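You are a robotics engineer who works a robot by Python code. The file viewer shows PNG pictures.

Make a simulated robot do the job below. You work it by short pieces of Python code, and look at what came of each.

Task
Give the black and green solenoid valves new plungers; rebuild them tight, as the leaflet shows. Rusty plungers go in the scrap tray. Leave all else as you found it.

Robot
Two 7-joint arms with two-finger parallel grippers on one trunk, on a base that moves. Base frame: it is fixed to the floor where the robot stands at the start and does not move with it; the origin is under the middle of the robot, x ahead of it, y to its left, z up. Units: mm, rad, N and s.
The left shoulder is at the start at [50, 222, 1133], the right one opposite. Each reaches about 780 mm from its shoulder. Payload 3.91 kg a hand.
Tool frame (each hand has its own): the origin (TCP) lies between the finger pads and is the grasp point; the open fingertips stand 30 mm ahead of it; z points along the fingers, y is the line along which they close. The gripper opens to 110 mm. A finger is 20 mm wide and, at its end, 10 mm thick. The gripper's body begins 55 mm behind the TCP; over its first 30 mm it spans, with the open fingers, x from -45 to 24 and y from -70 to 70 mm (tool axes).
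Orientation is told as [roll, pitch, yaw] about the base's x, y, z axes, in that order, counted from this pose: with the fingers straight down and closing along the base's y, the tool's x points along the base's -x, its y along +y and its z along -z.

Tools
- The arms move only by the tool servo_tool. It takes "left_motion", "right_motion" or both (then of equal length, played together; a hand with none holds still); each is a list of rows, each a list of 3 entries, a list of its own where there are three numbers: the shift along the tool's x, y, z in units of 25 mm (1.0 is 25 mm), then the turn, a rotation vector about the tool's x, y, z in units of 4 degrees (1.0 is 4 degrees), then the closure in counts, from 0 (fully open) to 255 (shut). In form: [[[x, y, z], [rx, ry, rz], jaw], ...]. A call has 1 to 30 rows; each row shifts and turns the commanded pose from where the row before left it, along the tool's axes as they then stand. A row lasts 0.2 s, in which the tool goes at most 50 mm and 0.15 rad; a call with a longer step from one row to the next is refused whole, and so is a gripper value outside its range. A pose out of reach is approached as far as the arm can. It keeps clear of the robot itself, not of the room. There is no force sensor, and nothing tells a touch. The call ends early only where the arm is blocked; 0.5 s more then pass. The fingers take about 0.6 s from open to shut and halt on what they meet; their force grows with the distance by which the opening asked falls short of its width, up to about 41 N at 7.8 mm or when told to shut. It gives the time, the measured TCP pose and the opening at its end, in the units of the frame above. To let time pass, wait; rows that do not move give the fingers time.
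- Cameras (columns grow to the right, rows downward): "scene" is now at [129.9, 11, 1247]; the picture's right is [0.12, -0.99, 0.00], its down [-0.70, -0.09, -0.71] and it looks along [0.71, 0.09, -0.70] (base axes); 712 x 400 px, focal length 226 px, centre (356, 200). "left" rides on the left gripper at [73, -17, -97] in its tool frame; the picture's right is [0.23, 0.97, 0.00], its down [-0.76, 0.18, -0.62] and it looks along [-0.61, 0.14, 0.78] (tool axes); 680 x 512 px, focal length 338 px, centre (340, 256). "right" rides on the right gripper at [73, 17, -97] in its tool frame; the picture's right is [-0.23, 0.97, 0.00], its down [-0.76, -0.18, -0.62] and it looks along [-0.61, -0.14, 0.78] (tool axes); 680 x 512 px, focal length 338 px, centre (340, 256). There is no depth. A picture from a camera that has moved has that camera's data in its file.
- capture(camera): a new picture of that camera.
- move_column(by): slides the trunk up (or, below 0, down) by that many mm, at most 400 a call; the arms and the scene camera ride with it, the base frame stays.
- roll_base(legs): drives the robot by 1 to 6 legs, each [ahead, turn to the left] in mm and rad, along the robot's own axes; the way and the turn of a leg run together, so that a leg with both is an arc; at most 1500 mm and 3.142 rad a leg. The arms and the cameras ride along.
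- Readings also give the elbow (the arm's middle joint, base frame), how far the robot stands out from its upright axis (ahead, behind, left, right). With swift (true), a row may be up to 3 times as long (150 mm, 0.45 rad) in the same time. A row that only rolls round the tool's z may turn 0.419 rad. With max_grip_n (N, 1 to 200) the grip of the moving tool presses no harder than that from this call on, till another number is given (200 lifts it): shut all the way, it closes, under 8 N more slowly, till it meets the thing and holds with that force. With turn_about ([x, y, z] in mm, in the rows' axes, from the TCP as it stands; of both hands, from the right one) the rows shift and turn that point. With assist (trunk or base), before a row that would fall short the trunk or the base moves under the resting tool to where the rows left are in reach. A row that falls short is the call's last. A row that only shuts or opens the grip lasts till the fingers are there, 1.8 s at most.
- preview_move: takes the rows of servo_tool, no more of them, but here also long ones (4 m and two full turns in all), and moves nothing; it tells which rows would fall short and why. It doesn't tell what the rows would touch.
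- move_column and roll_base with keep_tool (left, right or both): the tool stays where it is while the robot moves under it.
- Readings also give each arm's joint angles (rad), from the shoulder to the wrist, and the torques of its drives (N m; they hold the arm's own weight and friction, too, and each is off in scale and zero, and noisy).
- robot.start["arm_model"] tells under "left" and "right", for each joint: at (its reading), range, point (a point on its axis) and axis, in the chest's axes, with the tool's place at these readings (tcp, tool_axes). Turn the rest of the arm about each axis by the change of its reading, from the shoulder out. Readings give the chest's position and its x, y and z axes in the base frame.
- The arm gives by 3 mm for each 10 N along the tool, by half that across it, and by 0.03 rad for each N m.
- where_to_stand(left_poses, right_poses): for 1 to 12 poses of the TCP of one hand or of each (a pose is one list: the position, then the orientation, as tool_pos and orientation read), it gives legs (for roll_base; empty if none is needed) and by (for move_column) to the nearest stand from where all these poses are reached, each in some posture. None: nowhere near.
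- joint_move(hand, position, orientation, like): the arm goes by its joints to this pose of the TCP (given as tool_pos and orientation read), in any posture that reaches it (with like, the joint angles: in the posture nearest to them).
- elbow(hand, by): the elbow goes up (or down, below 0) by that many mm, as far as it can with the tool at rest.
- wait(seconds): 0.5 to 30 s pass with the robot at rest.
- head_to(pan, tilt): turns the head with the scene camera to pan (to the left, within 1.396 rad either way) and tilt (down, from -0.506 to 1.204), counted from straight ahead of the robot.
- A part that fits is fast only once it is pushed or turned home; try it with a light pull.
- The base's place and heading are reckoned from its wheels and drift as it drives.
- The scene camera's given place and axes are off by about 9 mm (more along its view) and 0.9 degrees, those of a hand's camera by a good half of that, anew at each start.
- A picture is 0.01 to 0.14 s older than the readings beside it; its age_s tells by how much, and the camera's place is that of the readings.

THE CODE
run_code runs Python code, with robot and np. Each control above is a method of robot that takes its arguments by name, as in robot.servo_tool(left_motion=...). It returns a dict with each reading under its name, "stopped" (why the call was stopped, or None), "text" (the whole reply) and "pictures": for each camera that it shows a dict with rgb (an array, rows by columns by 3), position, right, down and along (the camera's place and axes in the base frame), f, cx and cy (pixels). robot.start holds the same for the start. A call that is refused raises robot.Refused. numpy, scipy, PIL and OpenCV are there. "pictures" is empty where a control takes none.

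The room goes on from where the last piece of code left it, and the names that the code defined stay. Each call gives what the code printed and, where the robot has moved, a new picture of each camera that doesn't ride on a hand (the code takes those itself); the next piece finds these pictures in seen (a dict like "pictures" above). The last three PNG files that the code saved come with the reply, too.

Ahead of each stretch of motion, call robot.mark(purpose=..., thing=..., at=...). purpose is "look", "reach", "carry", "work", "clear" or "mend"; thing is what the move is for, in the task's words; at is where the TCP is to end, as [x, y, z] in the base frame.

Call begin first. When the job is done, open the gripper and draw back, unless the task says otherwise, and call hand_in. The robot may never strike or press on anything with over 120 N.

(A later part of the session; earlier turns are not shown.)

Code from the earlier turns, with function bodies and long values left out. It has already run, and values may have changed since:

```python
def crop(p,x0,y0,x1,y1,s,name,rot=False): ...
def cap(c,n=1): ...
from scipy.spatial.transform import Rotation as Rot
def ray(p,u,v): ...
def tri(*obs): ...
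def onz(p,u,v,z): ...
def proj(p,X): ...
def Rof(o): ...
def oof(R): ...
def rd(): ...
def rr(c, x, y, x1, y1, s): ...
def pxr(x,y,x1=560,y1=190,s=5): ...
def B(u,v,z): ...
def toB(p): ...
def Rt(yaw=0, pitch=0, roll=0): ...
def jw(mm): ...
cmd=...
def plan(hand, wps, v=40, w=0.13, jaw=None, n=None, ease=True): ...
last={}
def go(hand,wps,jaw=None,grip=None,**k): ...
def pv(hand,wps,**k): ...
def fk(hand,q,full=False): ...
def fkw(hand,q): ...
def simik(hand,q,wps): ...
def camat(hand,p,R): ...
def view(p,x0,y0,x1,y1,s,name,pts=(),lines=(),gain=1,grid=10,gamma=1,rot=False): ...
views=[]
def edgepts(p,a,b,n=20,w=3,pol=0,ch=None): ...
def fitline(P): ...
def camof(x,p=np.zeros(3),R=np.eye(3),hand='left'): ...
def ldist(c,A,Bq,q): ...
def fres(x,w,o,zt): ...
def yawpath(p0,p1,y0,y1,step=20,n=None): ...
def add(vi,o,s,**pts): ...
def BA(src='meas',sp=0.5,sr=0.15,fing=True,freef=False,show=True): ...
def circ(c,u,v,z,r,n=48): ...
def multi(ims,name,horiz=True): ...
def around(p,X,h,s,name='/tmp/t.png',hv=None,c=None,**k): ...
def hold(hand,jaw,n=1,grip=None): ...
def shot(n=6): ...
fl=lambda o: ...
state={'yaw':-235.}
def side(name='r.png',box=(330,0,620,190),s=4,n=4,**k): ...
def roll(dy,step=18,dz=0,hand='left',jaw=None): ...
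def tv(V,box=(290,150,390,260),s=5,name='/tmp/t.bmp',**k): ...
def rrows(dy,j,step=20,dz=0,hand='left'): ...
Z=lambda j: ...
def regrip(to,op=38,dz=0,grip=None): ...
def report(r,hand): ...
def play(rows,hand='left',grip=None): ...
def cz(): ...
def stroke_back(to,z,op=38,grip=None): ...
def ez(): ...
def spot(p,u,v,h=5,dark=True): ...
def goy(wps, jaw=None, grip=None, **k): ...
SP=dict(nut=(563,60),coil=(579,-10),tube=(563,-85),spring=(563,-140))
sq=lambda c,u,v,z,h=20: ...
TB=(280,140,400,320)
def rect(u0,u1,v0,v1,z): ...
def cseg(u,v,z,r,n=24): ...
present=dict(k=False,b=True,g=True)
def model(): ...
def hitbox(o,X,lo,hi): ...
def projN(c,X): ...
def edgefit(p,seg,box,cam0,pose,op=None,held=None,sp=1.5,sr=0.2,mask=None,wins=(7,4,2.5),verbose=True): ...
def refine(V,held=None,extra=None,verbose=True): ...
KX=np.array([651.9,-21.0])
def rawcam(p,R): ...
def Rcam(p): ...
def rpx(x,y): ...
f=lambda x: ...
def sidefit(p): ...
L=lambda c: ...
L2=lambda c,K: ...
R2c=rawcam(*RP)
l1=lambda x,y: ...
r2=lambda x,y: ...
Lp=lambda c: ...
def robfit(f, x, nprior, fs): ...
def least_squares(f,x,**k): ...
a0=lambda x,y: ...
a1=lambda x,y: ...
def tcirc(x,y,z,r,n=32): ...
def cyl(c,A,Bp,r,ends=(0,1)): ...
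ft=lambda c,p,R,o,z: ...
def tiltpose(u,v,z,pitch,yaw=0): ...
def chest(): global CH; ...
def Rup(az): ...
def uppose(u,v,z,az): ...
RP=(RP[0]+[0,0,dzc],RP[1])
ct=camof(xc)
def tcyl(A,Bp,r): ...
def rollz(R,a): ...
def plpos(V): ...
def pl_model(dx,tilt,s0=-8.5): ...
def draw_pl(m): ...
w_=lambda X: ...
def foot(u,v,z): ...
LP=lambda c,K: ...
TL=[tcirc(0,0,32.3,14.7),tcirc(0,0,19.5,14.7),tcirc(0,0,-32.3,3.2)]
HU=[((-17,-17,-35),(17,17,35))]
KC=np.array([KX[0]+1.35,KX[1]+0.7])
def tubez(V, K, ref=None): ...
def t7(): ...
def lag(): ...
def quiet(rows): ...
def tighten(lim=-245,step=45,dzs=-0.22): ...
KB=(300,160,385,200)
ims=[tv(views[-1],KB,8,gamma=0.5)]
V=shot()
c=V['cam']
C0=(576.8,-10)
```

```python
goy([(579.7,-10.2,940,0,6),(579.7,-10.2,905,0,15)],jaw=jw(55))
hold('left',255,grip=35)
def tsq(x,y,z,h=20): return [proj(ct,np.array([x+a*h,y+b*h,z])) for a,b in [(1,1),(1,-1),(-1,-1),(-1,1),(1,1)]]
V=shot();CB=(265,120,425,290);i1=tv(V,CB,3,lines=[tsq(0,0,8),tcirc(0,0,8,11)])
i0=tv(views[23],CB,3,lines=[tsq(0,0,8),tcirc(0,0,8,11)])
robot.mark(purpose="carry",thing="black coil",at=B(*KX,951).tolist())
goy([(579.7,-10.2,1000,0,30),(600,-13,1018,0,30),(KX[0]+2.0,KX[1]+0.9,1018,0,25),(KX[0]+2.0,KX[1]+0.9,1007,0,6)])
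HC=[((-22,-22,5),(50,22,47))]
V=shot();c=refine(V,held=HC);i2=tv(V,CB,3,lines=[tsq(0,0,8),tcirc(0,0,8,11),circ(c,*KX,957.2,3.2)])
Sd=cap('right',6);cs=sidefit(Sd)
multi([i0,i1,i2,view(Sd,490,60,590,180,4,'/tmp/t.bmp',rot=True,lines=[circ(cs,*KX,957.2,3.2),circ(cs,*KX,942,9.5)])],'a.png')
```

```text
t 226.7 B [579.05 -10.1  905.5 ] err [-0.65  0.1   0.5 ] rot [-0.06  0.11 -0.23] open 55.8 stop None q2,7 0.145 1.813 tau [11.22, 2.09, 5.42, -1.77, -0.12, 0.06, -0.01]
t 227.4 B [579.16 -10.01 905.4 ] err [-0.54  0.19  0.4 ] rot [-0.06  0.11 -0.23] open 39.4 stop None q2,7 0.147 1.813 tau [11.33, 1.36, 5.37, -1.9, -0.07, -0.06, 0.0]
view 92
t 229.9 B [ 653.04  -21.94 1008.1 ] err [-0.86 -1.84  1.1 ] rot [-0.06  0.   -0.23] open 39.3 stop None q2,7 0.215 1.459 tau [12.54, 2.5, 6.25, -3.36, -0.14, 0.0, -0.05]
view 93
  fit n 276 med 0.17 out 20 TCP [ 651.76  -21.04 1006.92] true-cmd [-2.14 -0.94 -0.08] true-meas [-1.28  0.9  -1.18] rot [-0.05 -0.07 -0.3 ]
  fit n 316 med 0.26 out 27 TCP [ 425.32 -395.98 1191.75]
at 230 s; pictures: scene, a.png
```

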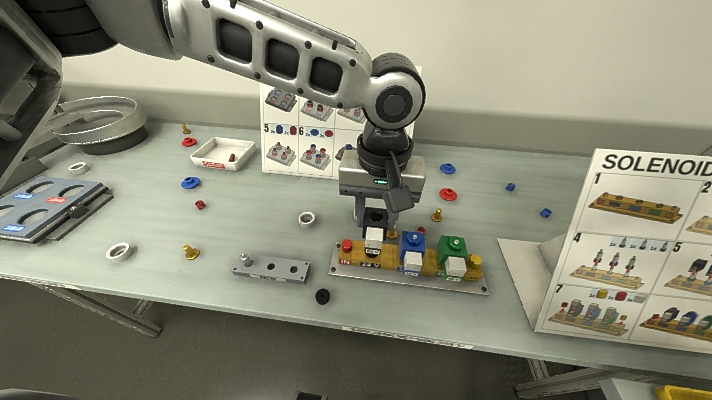

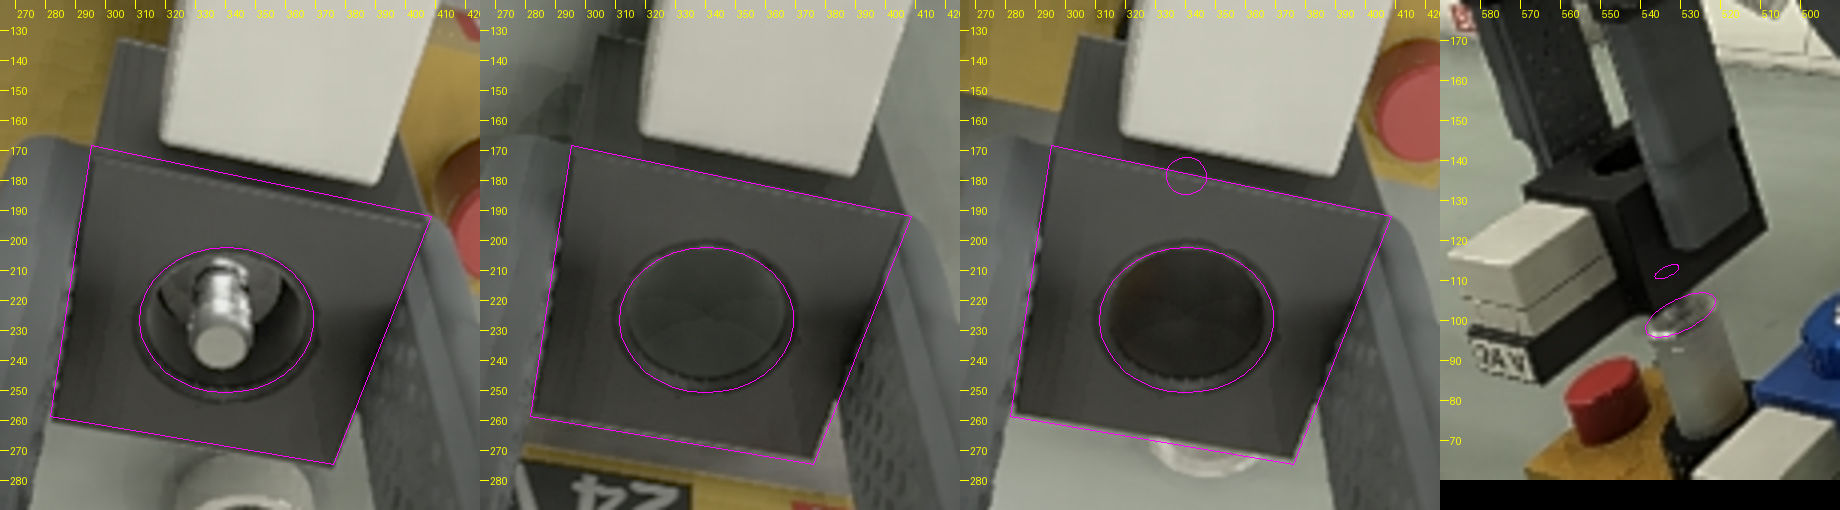

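```python
KC=np.array([KX[0]+2.1,KX[1]+0.9])
goy([(*KC,983,0.3,6)])
if ez()<2.2:
    goy([(*KC,957,0.3,9),(*KC,950.8,0.3,3)])
V=shot();c=refine(V,held=HC)
tv(V,CB,3,'a.png',lines=[sq(c,*KX,943.3),circ(c,*KX,957.2,3.2)])
```

```text
t 231.3 B [653.21 -20.65 983.3 ] err [-0.79 -0.55  0.3 ] rot [ 0.06  0.11 -0.01] open 39.3 stop None q2,7 0.202 1.487 tau [12.94, 1.64, 6.52, -2.67, -0.13, 0.07, -0.01]
t 232.6 B [651.67 -20.05 953.5 ] err [-2.33  0.05  2.7 ] rot [ 0.06  0.11 -0.01] open 39.3 stop None q2,7 0.182 1.504 tau [11.48, 1.17, 5.3, -2.86, -0.29, 0.23, 0.0]
view 94
  fit n 185 med 0.29 out 28 TCP [652.24 -21.09 951.85] true-cmd [-1.76 -0.99  1.05] true-meas [ 0.57 -1.04 -1.65] rot [ 0.05  0.11 -0.07]
at 233 s; pictures: scene, a.png
```

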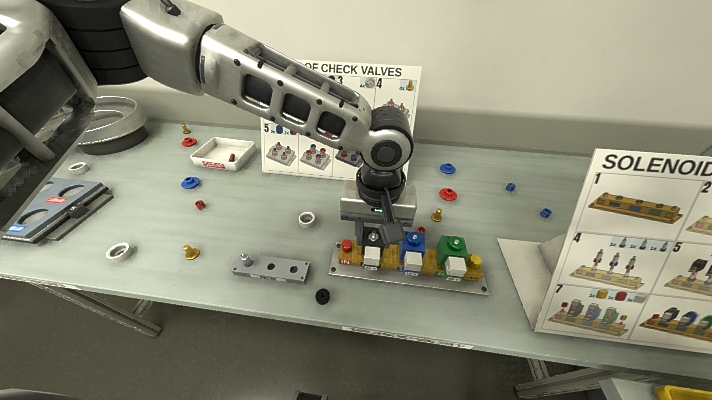

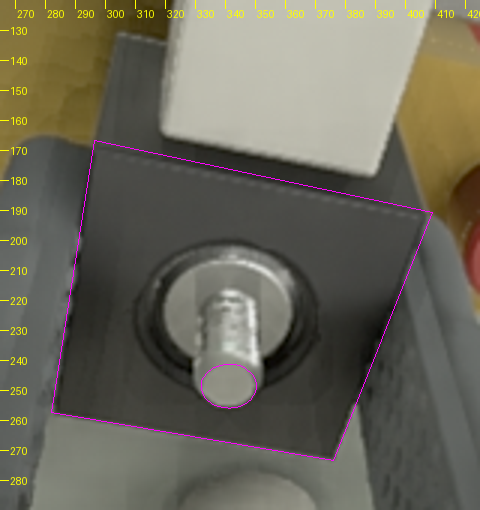

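```python
present['k']=True
robot.mark(purpose="clear",thing="black coil",at=B(*KC,995).tolist())
hold('left',jw(54))
robot.mark(purpose="reach",thing="nut of the black valve",at=B(563,60,892).tolist())
goy([(*KC,996,0,20),(590,40,990,0,35),(564,61,925,0,35)])
V=shot();c=V['cam'];N0=(562.5,60.5)
tv(V,(290,115,390,215),5,'a.png',lines=[circ(c,*N0,859.5,13),circ(c,*N0,870.5,13),circ(c,*N0,871.5,4.5)])
```

```text
t 233.2 B [653.59 -21.61 950.3 ] err [-0.41 -1.51 -0.5 ] rot [ 0.06  0.11 -0.01] open 54.6 stop None q2,7 0.18 1.506 tau [12.42, 1.71, 5.91, -2.33, -0.1, 0.04, -0.02]
t 235.2 B [562.07  60.85 925.5 ] err [-1.93 -0.15  0.5 ] rot [ 0.06 -0.11 -0.29] open 54.6 stop None q2,7 0.398 1.784 tau [10.36, 1.53, 4.99, -1.43, 0.0, -0.06, -0.05]
view 95
at 235 s; pictures: scene, a.png
```

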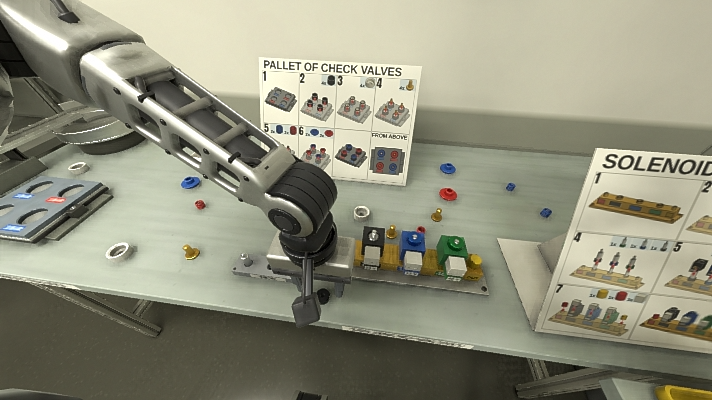

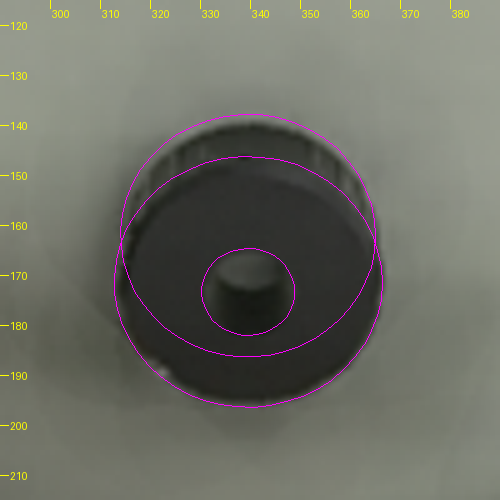

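```python
goy([(563.8,60.7,900,0,14),(563.8,60.7,892,0,4)],jaw=jw(40))
hold('left',255,grip=200);NB=(290,150,390,250)
NL=[tcirc(0,0,32.3,12.8),tcirc(0,0,20.3,4.4),tcirc(0,0,21.3,12.8)]
V=shot();i1=tv(V,NB,5,lines=NL)
robot.mark(purpose="carry",thing="nut of the black valve",at=B(*KX,980).tolist())
goy([(563.8,60.7,930,5,20),(590,40,1000,35,35),(KX[0]+1.4,KX[1]+0.7,1003,68,30),(KX[0]+1.4,KX[1]+0.7,993,70,6)])
HN=[((-14,-14,18),(14,14,34))]
V=shot();c=refine(V,held=HN);i2=tv(V,NB,5,lines=NL+[circ(c,*KX,957.2,3.2),circ(c,*KX,943.2,11)])
multi([i1,i2,tv(views[4],NB,5,lines=NL)],'a.png')
```

```text
t 236.7 B [561.07  60.17 891.9 ] err [-2.73 -0.53 -0.1 ] rot [ 0.06 -0.11 -0.29] open 40.3 stop None q2,7 0.367 1.836 tau [11.02, 0.89, 5.18, -1.0, 0.02, -0.1, -0.03]
t 237.2 B [561.06  60.07 892.1 ] err [-2.74 -0.63  0.1 ] rot [ 0.06 -0.11 -0.29] open 24.0 stop None q2,7 0.367 1.836 tau [11.05, 1.05, 5.0, -1.17, -0.07, 0.0, -0.03]
view 96
t 240.3 B [652.83 -21.21 992.6 ] err [-0.47 -0.91 -0.4 ] rot [-0.1   0.22 -0.39] open 24.0 stop None q2,7 0.175 2.658 tau [12.16, 2.09, 5.62, -3.06, -0.16, 0.09, 0.01]
view 97
  fit n 67 med 0.21 out 2 TCP [651.15 -21.75 993.23] true-cmd [-2.15 -1.45  0.23] true-meas [-1.68 -0.54  0.63] rot [-0.07  0.18 -0.18]
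at 240 s; pictures: scene, a.png
```

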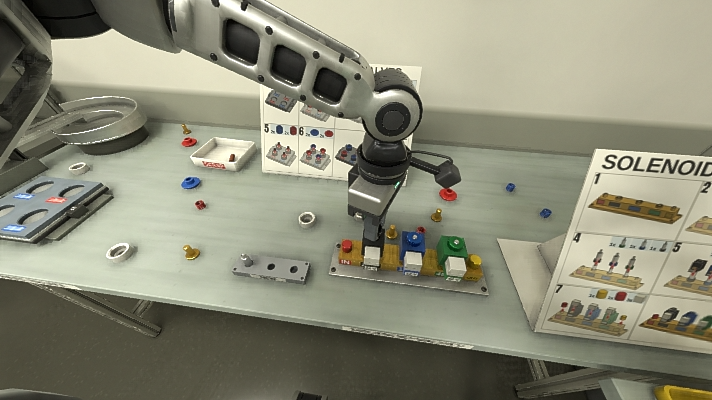

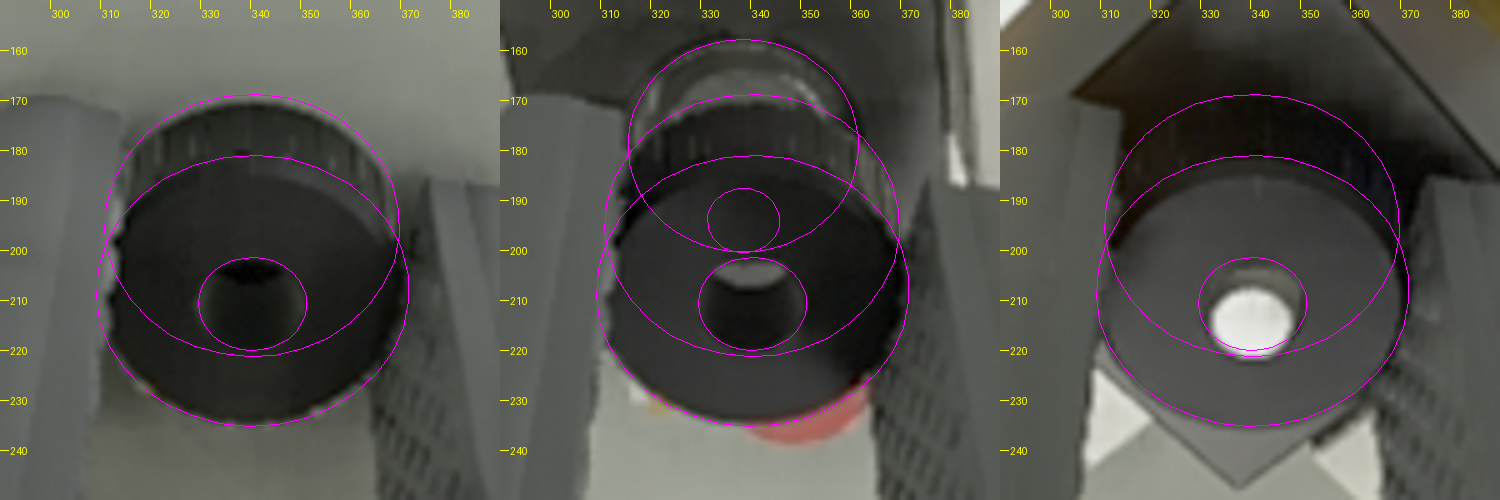

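```python
KC=np.array([KX[0]+2.1,KX[1]+1.1])
goy([(*KC,984,70,3)]);V=shot();c=refine(V,held=HN);ims=[tv(V,NB,4)]
if V['d'][2]<1.5:
    goy([(*KC,978,70,3)]);V=shot();c=refine(V,held=HN);ims.append(tv(V,NB,4))
    if V['pose'][0][2]<982.5:
        robot.mark(purpose="work",thing="nut of the black valve",at=B(*KX,979).tolist())
        play(rrows(-315,255,dz=-0.5));V=shot();c=refine(V,held=HN);ims.append(tv(V,NB,4))
multi(ims,'a.png')
```

```text
t 241.4 B [652.35 -21.05 984.  ] err [-1.65 -1.15 -0.  ] rot [-0.1   0.22 -0.39] open 24.0 stop None q2,7 0.171 2.663 tau [12.27, 2.07, 5.61, -3.5, -0.15, -0.04, -0.02]
view 98
  fit n 68 med 0.2 out 3 TCP [651.88 -21.25 984.71] true-cmd [-2.12 -1.35  0.71] true-meas [-0.47 -0.21  0.71] rot [-0.06  0.16 -0.18]
t 242.3 B [651.3 -19.8 982.5] err [-2.7  0.1  4.5] rot [-0.23  0.21 -0.39] open 24.0 stop None q2,7 0.162 2.658 tau [10.28, 2.19, 2.88, -2.57, -0.43, -0.09, -0.01]
view 99
  fit n 75 med 0.3 out 5 TCP [651.52 -21.72 982.08] true-cmd [-2.48 -1.82  4.08] true-meas [ 0.22 -1.91 -0.42] rot [-0.15  0.17 -0.15]
yaw -245 t 246.0 B [652.48 -21.57 982.7 ] err [-1.52 -1.67  5.2 ] rot [-0.23 -0.04 -0.01] open 24.0 stop None q2,7 0.264 -2.742 tau [9.91, 1.58, 4.12, -1.42, -0.25, -0.27, -0.05]
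view 100
  fit n 145 med 0.2 out 12 TCP [652.52 -21.5  981.21] true-cmd [-1.48 -1.6   3.71] true-meas [ 0.04  0.06 -1.49] rot [-0.21 -0.08  0.07]
at 246 s; pictures: scene, a.png
```

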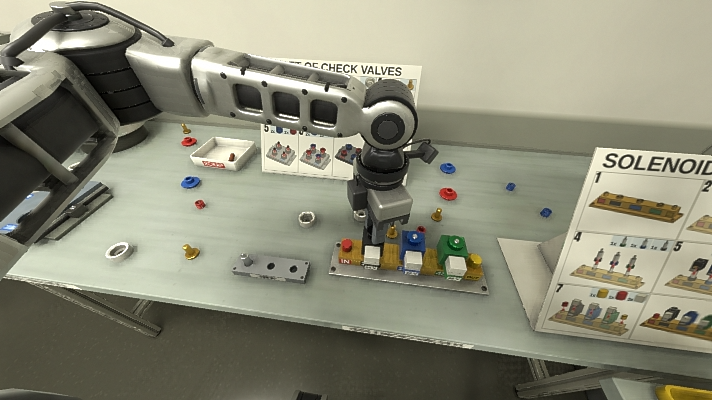

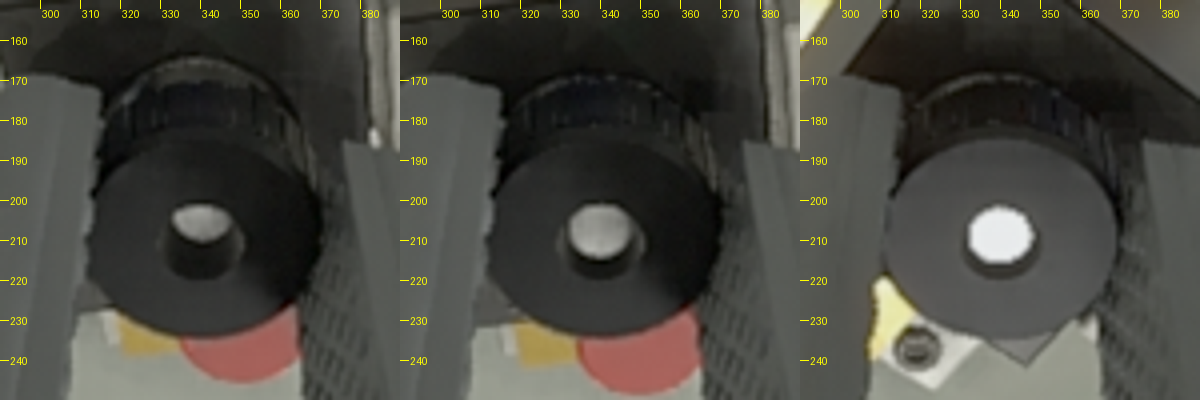

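```python
tot=315;ims=[]
for zg in (979.2,978.1,977.0):
    robot.mark(purpose="work",thing="nut of the black valve",at=B(*KX,zg-1.1).tolist())
    stroke_back(70,zg,op=38)
    quiet(rrows(-315,255,dz=-1.5));tot+=315;V=shot();ims.append(tv(V,NB,4))
    if abs(t7())>0.2: break
print(tot);multi(ims,'a.png')
```

```text
yaw 70 t 250.4 B [652.6  -21.48 980.1 ] err [-1.4  -1.58  0.9 ] rot [0.04 0.11 0.19] open 25.0 stop None q2,7 0.161 2.676 tau [12.07, 2.45, 5.74, -3.61, -0.23, 0.09, -0.05]
yaw -245 tau7 -0.05 lag -0.01 ez 1.5 open 25.0 None
view 101
yaw 70 t 258.9 B [652.64 -19.57 979.3 ] err [-1.36  0.33  1.2 ] rot [0.08 0.22 0.24] open 24.1 stop None q2,7 0.164 2.681 tau [12.8, 2.65, 5.81, -3.17, -0.13, 0.09, -0.01]
yaw -245 tau7 -0.05 lag -0.01 ez 1.2 open 24.1 None
view 102
yaw 70 t 267.5 B [652.4  -19.84 977.5 ] err [-1.6   0.06  0.5 ] rot [0.13 0.01 0.19] open 25.0 stop None q2,7 0.171 2.688 tau [12.79, 2.85, 5.84, -2.88, -0.17, 0.1, 0.04]
yaw -245 tau7 -0.05 lag 0.11 ez 0.3 open 25.0 None
view 103
1260
at 271 s; pictures: scene, a.png
```

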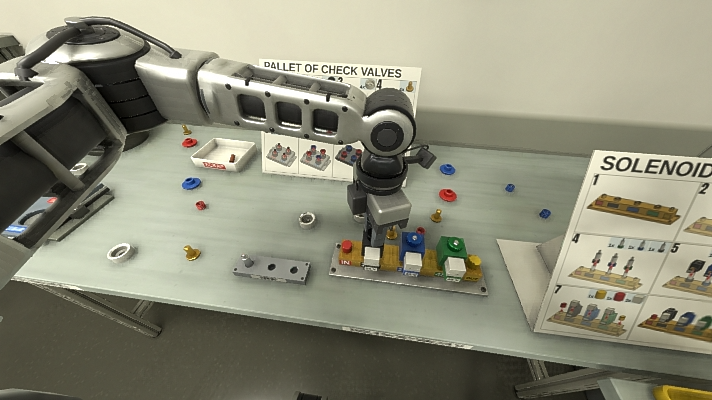

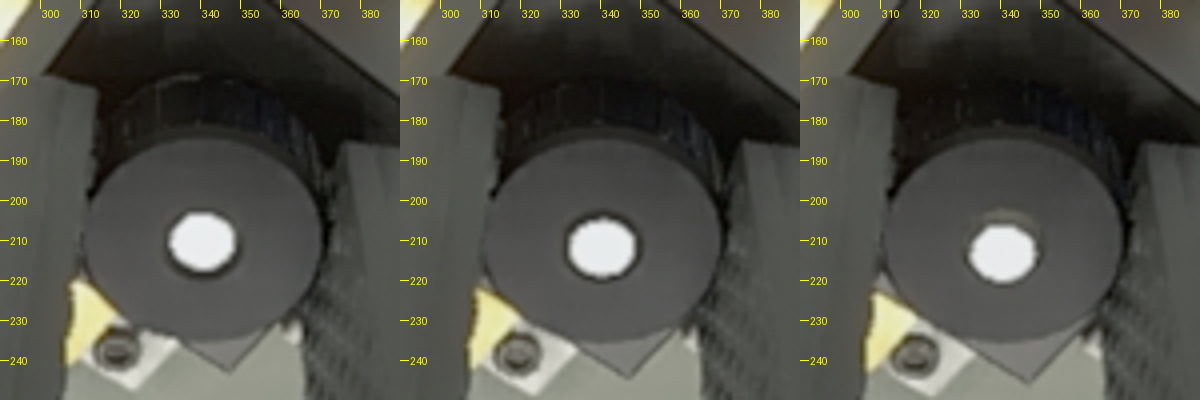

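```python
robot.mark(purpose="work",thing="nut of the black valve",at=B(*KX,975.5).tolist())
stroke_back(70,976.0,op=38)
quiet(rrows(-110,255,dz=-0.4))
hit=abs(t7())>0.2 or tighten(step=40,dzs=-0.14)
KN=(305,165,380,240)
ims=[tv(shot(),KN,5,gamma=0.45)]
if hit:
    for k in range(3):
        quiet([[[0,0,0],[0,0,6/4],255]]);ims.append(tv(shot(),KN,5,gamma=0.45))
multi(ims,'a.png')
```

```text
yaw 70 t 276.0 B [651.83 -20.37 976.  ] err [-2.17 -0.47  0.  ] rot [0.13 0.2  0.47] open 24.3 stop None q2,7 0.173 2.695 tau [12.72, 2.77, 5.97, -3.24, -0.16, -0.04, -0.06]
yaw -40 tau7 -0.06 lag -0.16 ez 0.0 open 24.3 None
yaw -80 tau7 -0.05 lag 0.24 ez 0.0 open 24.3 None
yaw -120 tau7 -0.24 lag 0.48 ez -0.3 open 24.3 None
yaw -160 tau7 -0.14 lag 0.60 ez 0.4 open 24.8 None
yaw -200 tau7 -0.30 lag 0.89 ez -0.7 open 24.3 None
view 104
yaw -206 tau7 -0.55 lag 1.39 ez -0.7 open 24.4 None
view 105
yaw -212 tau7 -0.42 lag 0.85 ez -0.7 open 24.8 None
view 106
yaw -218 tau7 -0.34 lag 0.90 ez -0.7 open 24.5 None
view 107
at 284 s; pictures: scene, a.png
```

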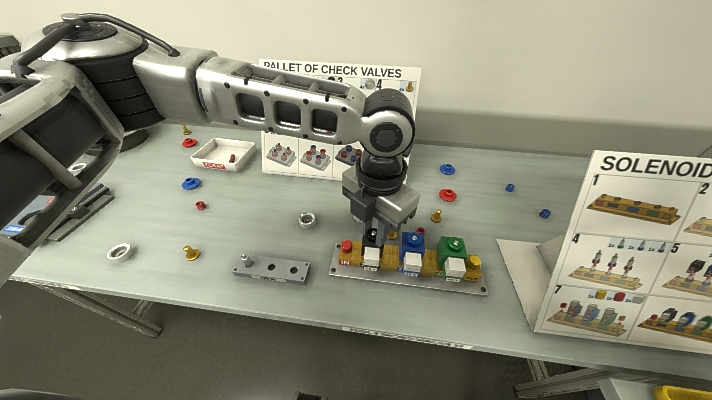

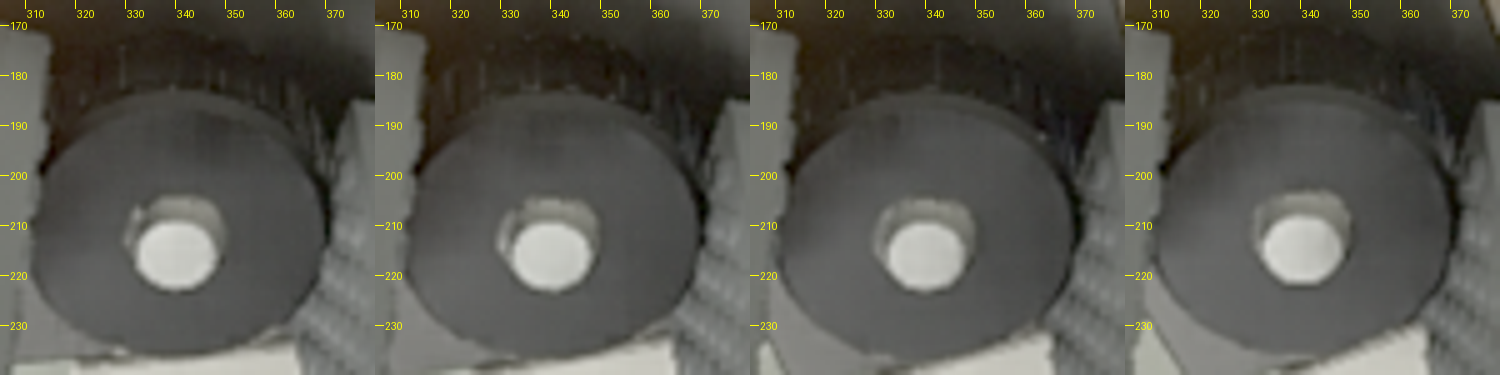

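```python
robot.mark(purpose="clear",thing="nut of the black valve",at=B(*KC,1000).tolist())
play([[[0,0,0],[0,0,-1/4],jw(42)]]+Z(jw(42)))
present['k']='fix';GX=np.array([651.9,-164.9])
path=[(*KC,1002,-217,15),(GX[0]+2,GX[1]+1,1003,-225,35),(GX[0]+2,GX[1]+1,995,-225,8)]
goy(path+[(GX[0]+2,GX[1]+1,976,-250),(GX[0]+2,GX[1]+1,976,55),(GX[0]+2,GX[1]+1,925,55),(GX[0]+2,GX[1]+1,925,-250)][:1],preview=True)
robot.mark(purpose="reach",thing="nut of the green valve",at=B(*GX,975).tolist())
goy(path)
V=shot();c=refine(V)
view(V,0,0,680,360,2,'a.png',grid=50,lines=[circ(c,*GX,957.2,3.2),sq(c,*GX,943.3),circ(c,651.9,-214.9,905.7,10.7)])
S2=cap('scene',4)
print([toB(onz(R2c,*r2(*q),z)) for q,z in [((697,690),900)]])
print(tri((R2c,*r2(719,95)),(rawcam(*RP),0,0))[1] if False else '')
```

```text
yaw -217 t 284.3 B [651.83 -19.57 976.5 ] err [-2.17  0.33  1.46] rot [-0.18  0.14  0.35] open 41.5 stop None q2,7 0.265 -2.246 tau [12.87, 0.84, 6.83, -1.68, -0.12, 0.05, -0.03]
11 every row is in reach
t 286.3 B [ 653.95 -164.52  995.4 ] err [ 0.05 -0.62  0.4 ] rot [-0.    0.24  0.5 ] open 41.5 stop None q2,7 -0.222 -2.41 tau [12.75, 1.99, 6.62, -2.38, -0.17, 0.06, -0.02]
view 108
  fit n 272 med 0.39 out 16 TCP [ 654.02 -164.66  993.69] true-cmd [ 0.12 -0.76 -1.31] true-meas [ 0.07 -0.13 -1.71] rot [0.18 0.27 0.56]
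[array([ 607.86, -294.01,  900.  ])]
at 286 s; pictures: scene, a.png
```

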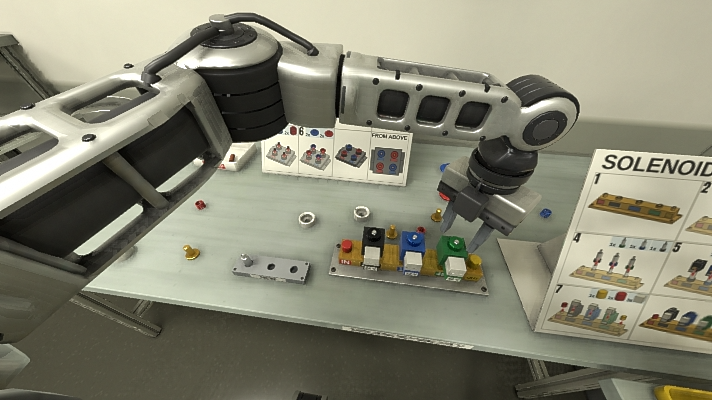

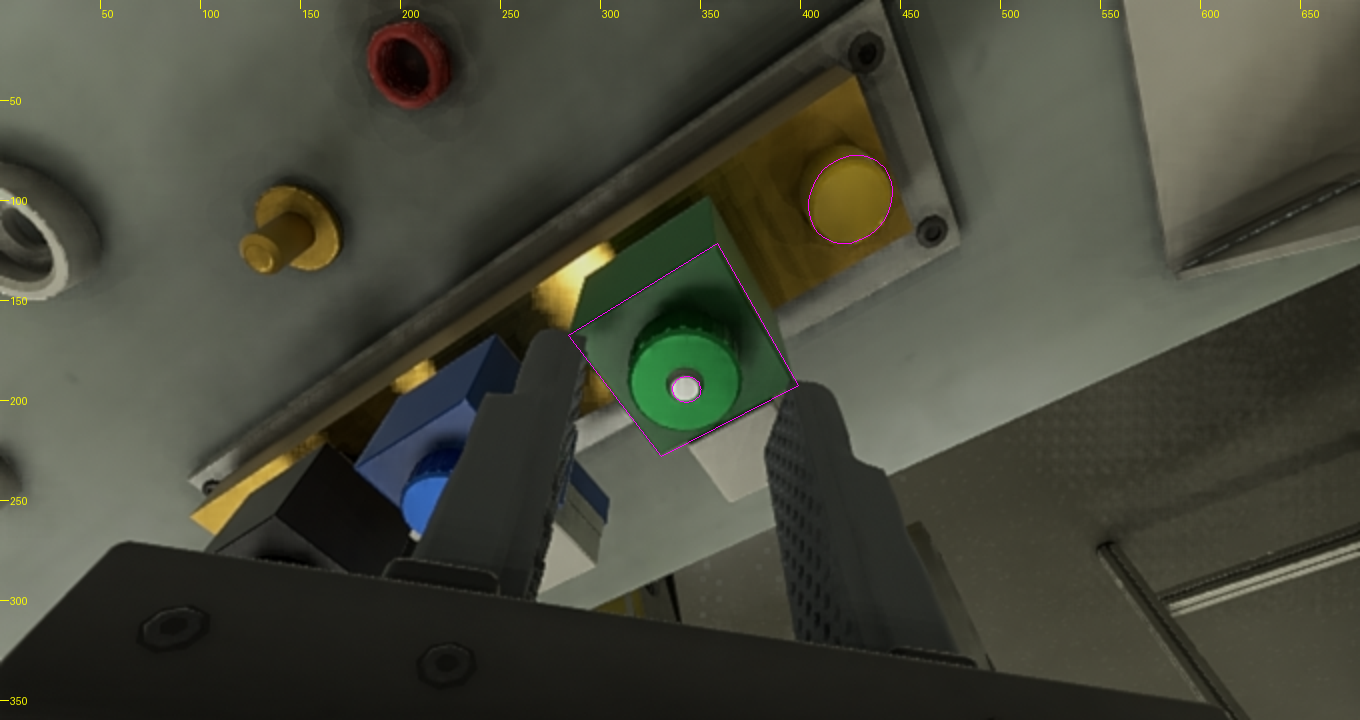

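```python
print([toB(onz(c,*q,861)) for q in [(562,0),(585,137)]])
print('edge up',[toB(onz(c,680,90,z)) for z in (920,940,960)])
GC=np.array([651.9,-164.2])
goy([(*GC,976,-248,8)],jaw=jw(38))
V=shot();c=refine(V);i1=tv(V,NB,4,lines=NL)
hold('left',255);V=shot();c=refine(V,held=HN);Vg0=V;i2=tv(V,NB,4,lines=NL)
multi([i1,i2],'a.png')
rows=rrows(303,255,dz=2)
print(robot.preview_move(left_motion=rows)['text'])
```

```text
[array([ 645.31, -301.39,  861.  ]), array([ 557.01, -301.97,  861.  ])]
edge up [array([ 598.37, -317.38,  920.  ]), array([ 612.08, -303.97,  940.  ]), array([ 625.79, -290.57,  960.  ])]
t 287.6 B [ 650.26 -164.96  975.4 ] err [-1.64 -0.76 -0.6 ] rot [-0.    0.31  0.13] open 37.8 stop None q2,7 -0.223 -2.805 tau [12.86, 1.36, 6.52, -1.64, -0.15, -0.05, -0.05]
view 109
  fit n 156 med 0.29 out 21 TCP [ 651.38 -165.29  975.05] true-cmd [-0.52 -1.09 -0.95] true-meas [ 1.12 -0.33 -0.35] rot [0.22 0.3  0.13]
t 288.2 B [ 652.92 -164.69  975.7 ] err [ 1.02 -0.49 -0.3 ] rot [ 0.13 -0.01  0.01] open 24.3 stop None q2,7 -0.223 -2.806 tau [12.71, 0.38, 6.89, -1.08, 0.51, 0.1, 0.03]
view 110
  fit n 138 med 0.2 out 14 TCP [ 652.19 -164.95  975.25] true-cmd [ 0.29 -0.75 -0.75] true-meas [-0.73 -0.26 -0.45] rot [0.27 0.02 0.06]
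every row is in reach
at 288 s; pictures: scene, a.png
```

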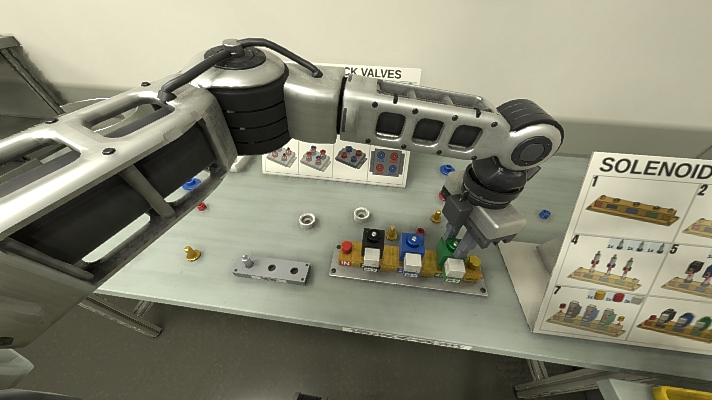

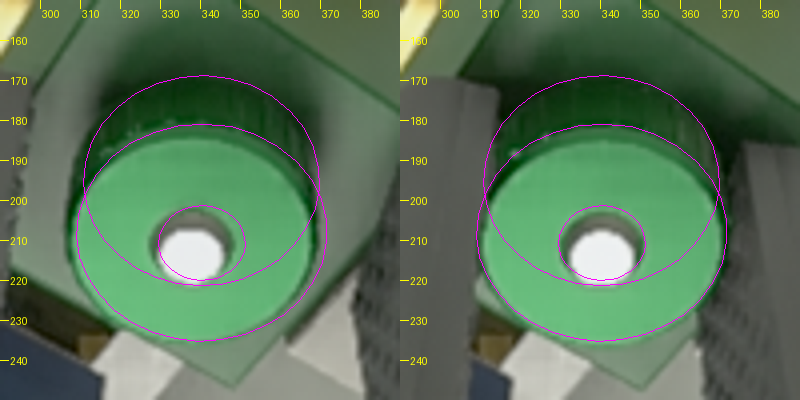

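```python
present['g']=True;YA,YB=-248,62;ims=[];zg=976
for k in range(5):
    robot.mark(purpose="work",thing="nut of the green valve",at=B(*GX,zg+1).tolist())
    if k: stroke_back(YA,zg)
    r=quiet(rrows(310 if k<4 else 248,255,dz=1.6 if k<4 else 4.5));zg+=1.08
    V=shot(3);ims.append(tv(V,NB,3))
    if r['stopped']: break
multi(ims,'a.png')
```

```text
yaw 62 tau7 -0.02 lag 0.51 ez -0.8 open 24.3 None
view 111
yaw -248 t 296.7 B [ 651.21 -164.67  976.9 ] err [-0.69 -0.47 -0.18] rot [ 0.04 -0.11  0.19] open 24.2 stop None q2,7 -0.222 -2.803 tau [12.96, 1.49, 6.51, -1.49, -0.01, 0.05, 0.07]
yaw 62 tau7 0.02 lag 0.39 ez -0.1 open 24.0 None
view 112
yaw -248 t 305.3 B [ 652.73 -164.57  978.4 ] err [ 0.83 -0.37  0.24] rot [0.05 0.33 0.24] open 24.8 stop None q2,7 -0.222 -2.805 tau [12.85, 1.13, 6.53, -1.31, 0.1, -0.03, 0.04]
yaw 62 tau7 0.07 lag 0.51 ez -0.2 open 24.8 None
view 113
yaw -248 t 313.9 B [ 651.61 -163.92  979.9 ] err [-0.29  0.28  0.66] rot [0.11 0.04 0.24] open 24.3 stop None q2,7 -0.222 -2.8 tau [12.3, 0.56, 6.35, -1.14, 0.13, 0.16, 0.06]
yaw 62 tau7 0.00 lag 0.45 ez 0.6 open 24.4 None
view 114
yaw -248 t 322.5 B [ 652.31 -163.91  981.1 ] err [0.41 0.29 0.78] rot [0.19 0.14 0.36] open 24.3 stop None q2,7 -0.222 -2.801 tau [12.8, 0.64, 6.47, -1.74, -0.09, 0.15, 0.04]
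yaw 0 tau7 0.03 lag 0.52 ez -0.8 open 24.3 None
view 115
at 326 s; pictures: scene, a.png
```

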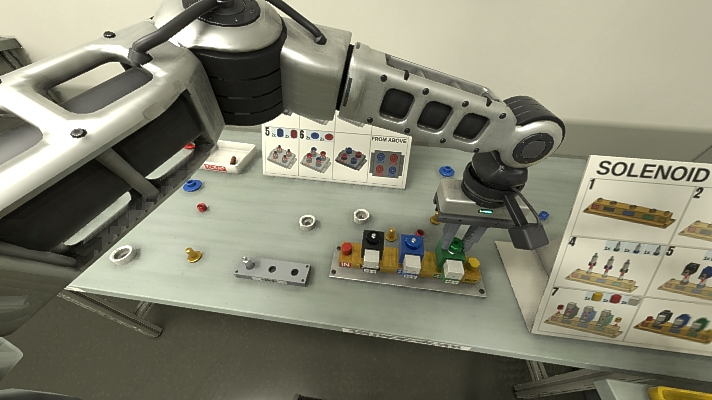

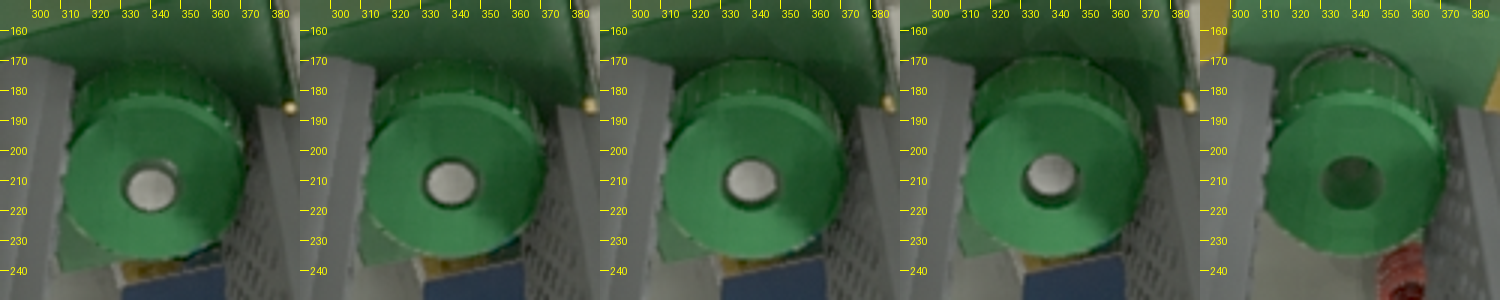

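```python
def check(lo=5):
    o=last['r']['left_opening'];assert o>lo and not last['r']['stopped'],('lost or stopped',o,last['r']['stopped'])
robot.mark(purpose="carry",thing="nut of the green valve",at=B(*SP['nut'],892).tolist())
goy([(*GC,1003,0,10),(580,-60,1000,0,40),(564,55,960,0,40),(564,60.5,903,0,30),(564,60.5,891.6,0,4)]);check(20)
V=shot(3);i0=tv(V,NB,3,lines=NL)
robot.mark(purpose="clear",thing="nut of the green valve",at=B(564,60,920).tolist())
hold('left',jw(40));V=shot(3);i1=tv(V,NB,3,lines=NL)
robot.mark(purpose="reach",thing="green coil",at=B(*GX,951).tolist())
goy([(564,60.5,920,0,20),(575,20,995,0,40),(GX[0]+1.5,GX[1]+1,1003,0,42),(GX[0]+1.5,GX[1]+1,995,0,10)],jaw=jw(54))
V=shot();c=refine(V);i2=tv(V,(250,90,430,270),3,lines=[sq(c,*GX,943.2),circ(c,*GX,957.2,3)]+fl(V['open']))
multi([i0,i1,i2],'a.png')
```

```text
t 328.9 B [561.3   58.02 892.  ] err [-2.7  -2.48  0.4 ] rot [-0.11 -0.17  0.17] open 24.3 stop None q2,7 0.398 1.845 tau [10.65, 0.5, 5.18, -0.75, -0.2, 0.03, 0.05]
view 116
t 329.4 B [561.2   58.04 891.9 ] err [-2.8  -2.46  0.3 ] rot [-0.11 -0.17  0.17] open 40.2 stop None q2,7 0.398 1.845 tau [10.8, 1.02, 5.22, -0.67, -0.06, -0.02, -0.07]
view 117
t 332.2 B [ 652.34 -164.52  994.6 ] err [-1.06 -0.62 -0.4 ] rot [-0.    0.11  0.23] open 54.5 stop None q2,7 -0.244 1.48 tau [12.14, 2.97, 5.87, -2.73, -0.04, -0.05, 0.05]
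view 118
  fit n 345 med 0.2 out 34 TCP [ 651.79 -164.16  994.02] true-cmd [-1.61 -0.26 -0.98] true-meas [-0.54  0.36 -0.58] rot [0.08 0.06 0.17]
at 332 s; pictures: scene, a.png
```

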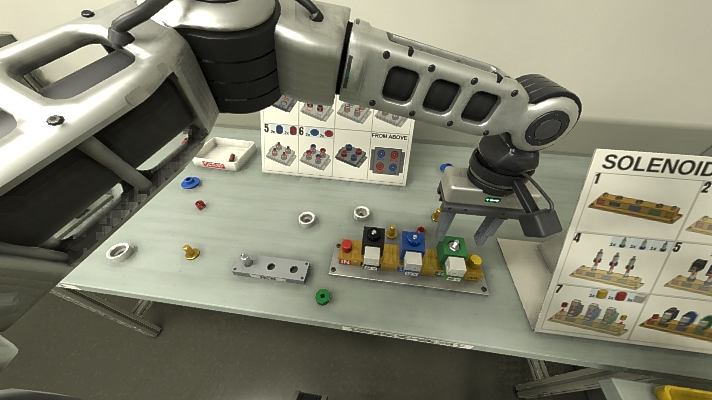

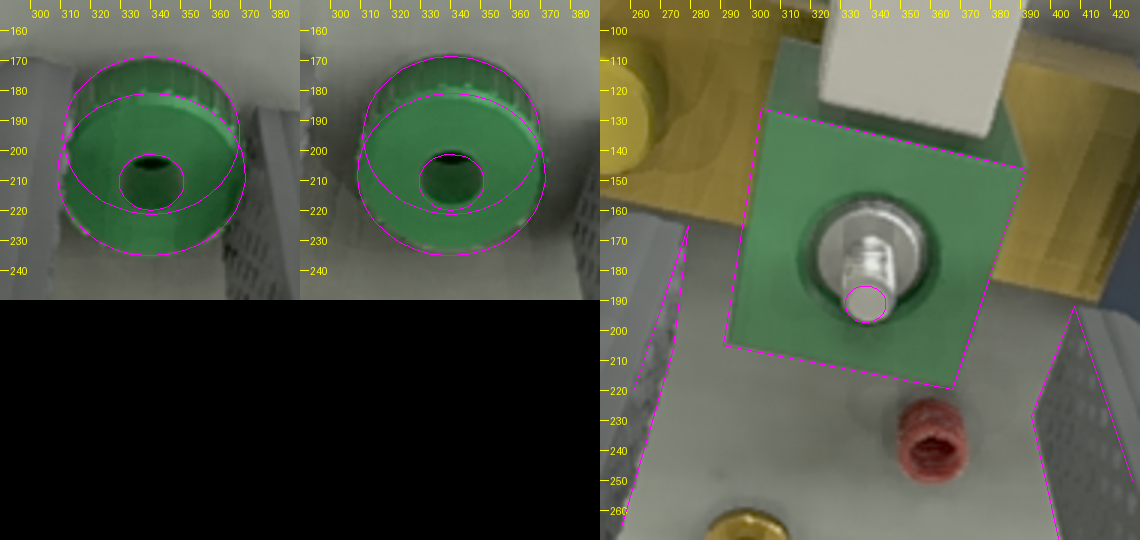

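```python
GC=np.array([GX[0]+1.6,GX[1]+0.4])
goy([(*GC,951.3,0,18)])
hold('left',255,grip=35);check(30);V=shot();c=refine(V,held=HC);i0=tv(V,CB,3,lines=[tsq(0,0,7),tcirc(0,0,7,11)]);zc=V['pose'][0][2]
robot.mark(purpose="carry",thing="green coil",at=B(578,-10,905).tolist())
goy([(*GC,961,0,6),(*GC,1017,0,16),(590,-100,1017,0,35),(578.5,-10,1000,0,35),(578.5,-10,917,0,30),(578.5,-10,zc-46.2,0,5)]);check(30)
V=shot(3);i1=tv(V,CB,3,lines=[tsq(0,0,7),tcirc(0,0,7,11)])
multi([i0,i1,tv(V,(200,0,480,310),2)],'a.png');present['g']=False
```

```text
t 333.5 B [ 651.96 -164.27  951.5 ] err [-1.54  0.23  0.2 ] rot [-0.    0.11  0.11] open 54.5 stop None q2,7 -0.262 1.494 tau [12.68, 2.25, 5.97, -2.79, -0.14, -0.02, -0.04]
t 334.2 B [ 652.49 -164.13  951.5 ] err [-1.01  0.37  0.2 ] rot [-0.    0.11  0.11] open 39.6 stop None q2,7 -0.262 1.492 tau [12.87, 2.6, 5.93, -2.52, -0.07, 0.02, -0.03]
view 119
  fit n 257 med 0.2 out 16 TCP [ 652.1  -164.53  949.82] true-cmd [-1.4  -0.03 -1.48] true-meas [-0.38 -0.4  -1.68] rot [0.07 0.13 0.12]
t 337.9 B [576.61 -11.   904.  ] err [-1.89 -1.    0.38] rot [-0.    0.11  0.11] open 39.6 stop None q2,7 0.18 1.827 tau [11.72, 1.78, 6.31, -1.4, -0.16, 0.0, 0.03]
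view 120
at 338 s; pictures: scene, a.png
```

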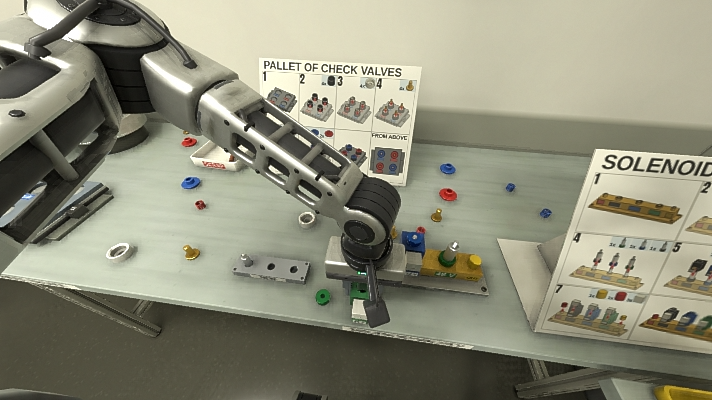

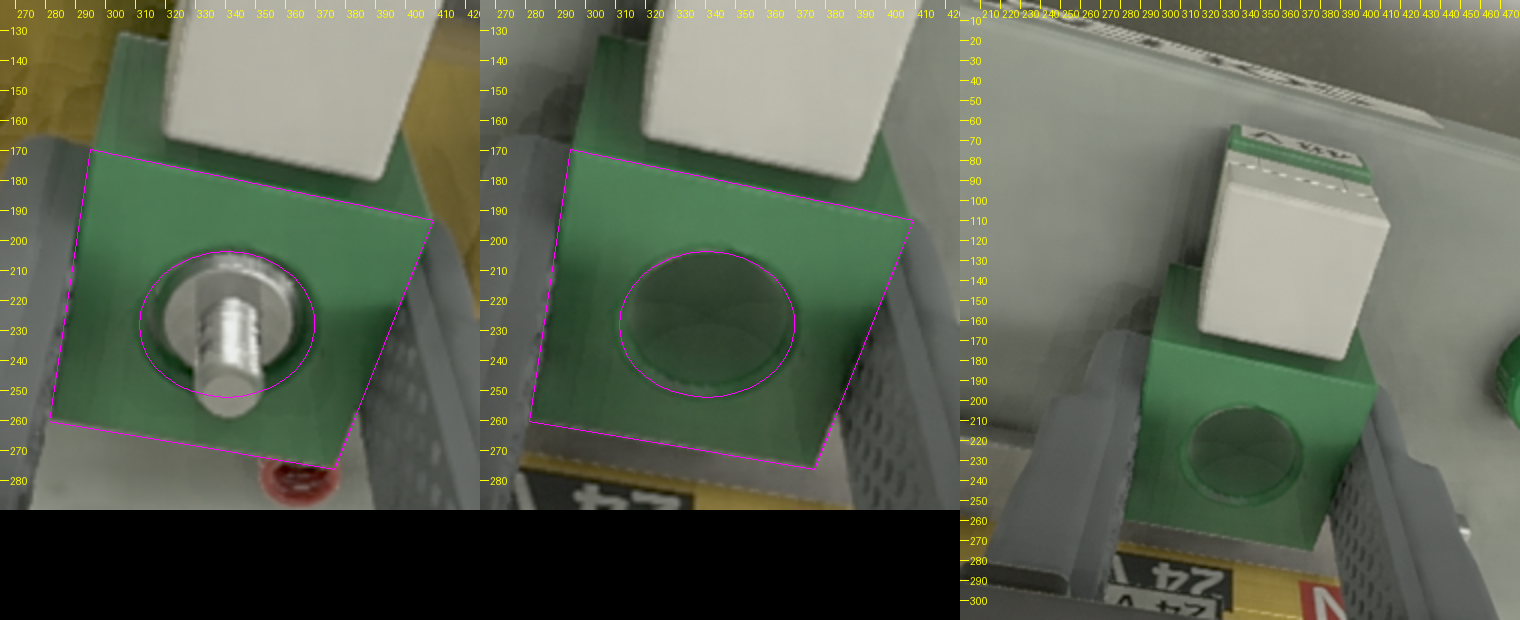

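```python
robot.mark(purpose="clear",thing="green coil",at=B(578,-10,945).tolist())
hold('left',jw(54));V=shot(3);i0=tv(V,CB,2,lines=[tsq(0,0,7)])
robot.mark(purpose="reach",thing="green core tube",at=B(*GX,925).tolist())
goy([(578.5,-10,945,0,20),(580,-20,1003,-10,35),(*GC,1003,-90,35),(*GC,975,-140,20)])
V=shot();c=refine(V);i1=tv(V,(280,90,400,250),3,lines=[circ(c,*GX,957.2,3),circ(c,*GX,905.5,14.7),circ(c,*GX,893,14.7)])
GC=GC+0.7*(GX-toB(V['pose'][0])[:2]);print(GC)
goy([(*GC,933,-228,20),(*GC,925.6,-248,4)],jaw=jw(41))
V=shot();c=refine(V,held=HU);i2=tv(V,TB,3,lines=TL)
multi([i0,i1,i2],'a.png')
```

```text
t 338.5 B [576.8  -11.12 904.  ] err [-1.7  -1.12  0.38] rot [-0.    0.11  0.11] open 54.2 stop None q2,7 0.18 1.827 tau [11.2, 1.5, 5.49, -1.35, -0.05, 0.0, -0.01]
view 121
t 343.0 B [ 652.52 -165.45  974.6 ] err [-0.98 -0.95 -0.4 ] rot [0.13 0.11 0.31] open 54.2 stop None q2,7 -0.23 -0.927 tau [12.75, 1.77, 6.55, -2.12, -0.14, -0.09, -0.04]
view 122
  fit n 154 med 0.25 out 9 TCP [ 653.05 -164.43  975.15] true-cmd [-0.45  0.07  0.15] true-meas [0.53 1.02 0.55] rot [0.07 0.04 0.34]
[ 652.69 -164.83]
t 346.3 B [ 650.94 -165.14  924.8 ] err [-1.75 -0.31 -0.8 ] rot [-0.01  0.18  0.01] open 41.4 stop None q2,7 -0.236 -2.81 tau [12.61, 1.14, 6.26, -1.26, -0.18, 0.06, -0.04]
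view 123
  fit n 97 med 0.31 out 8 TCP [ 651.9  -166.04  923.99] true-cmd [-0.8  -1.21 -1.61] true-meas [ 0.95 -0.9  -0.81] rot [ 0.21  0.19 -0.05]
at 346 s; pictures: scene, a.png
```

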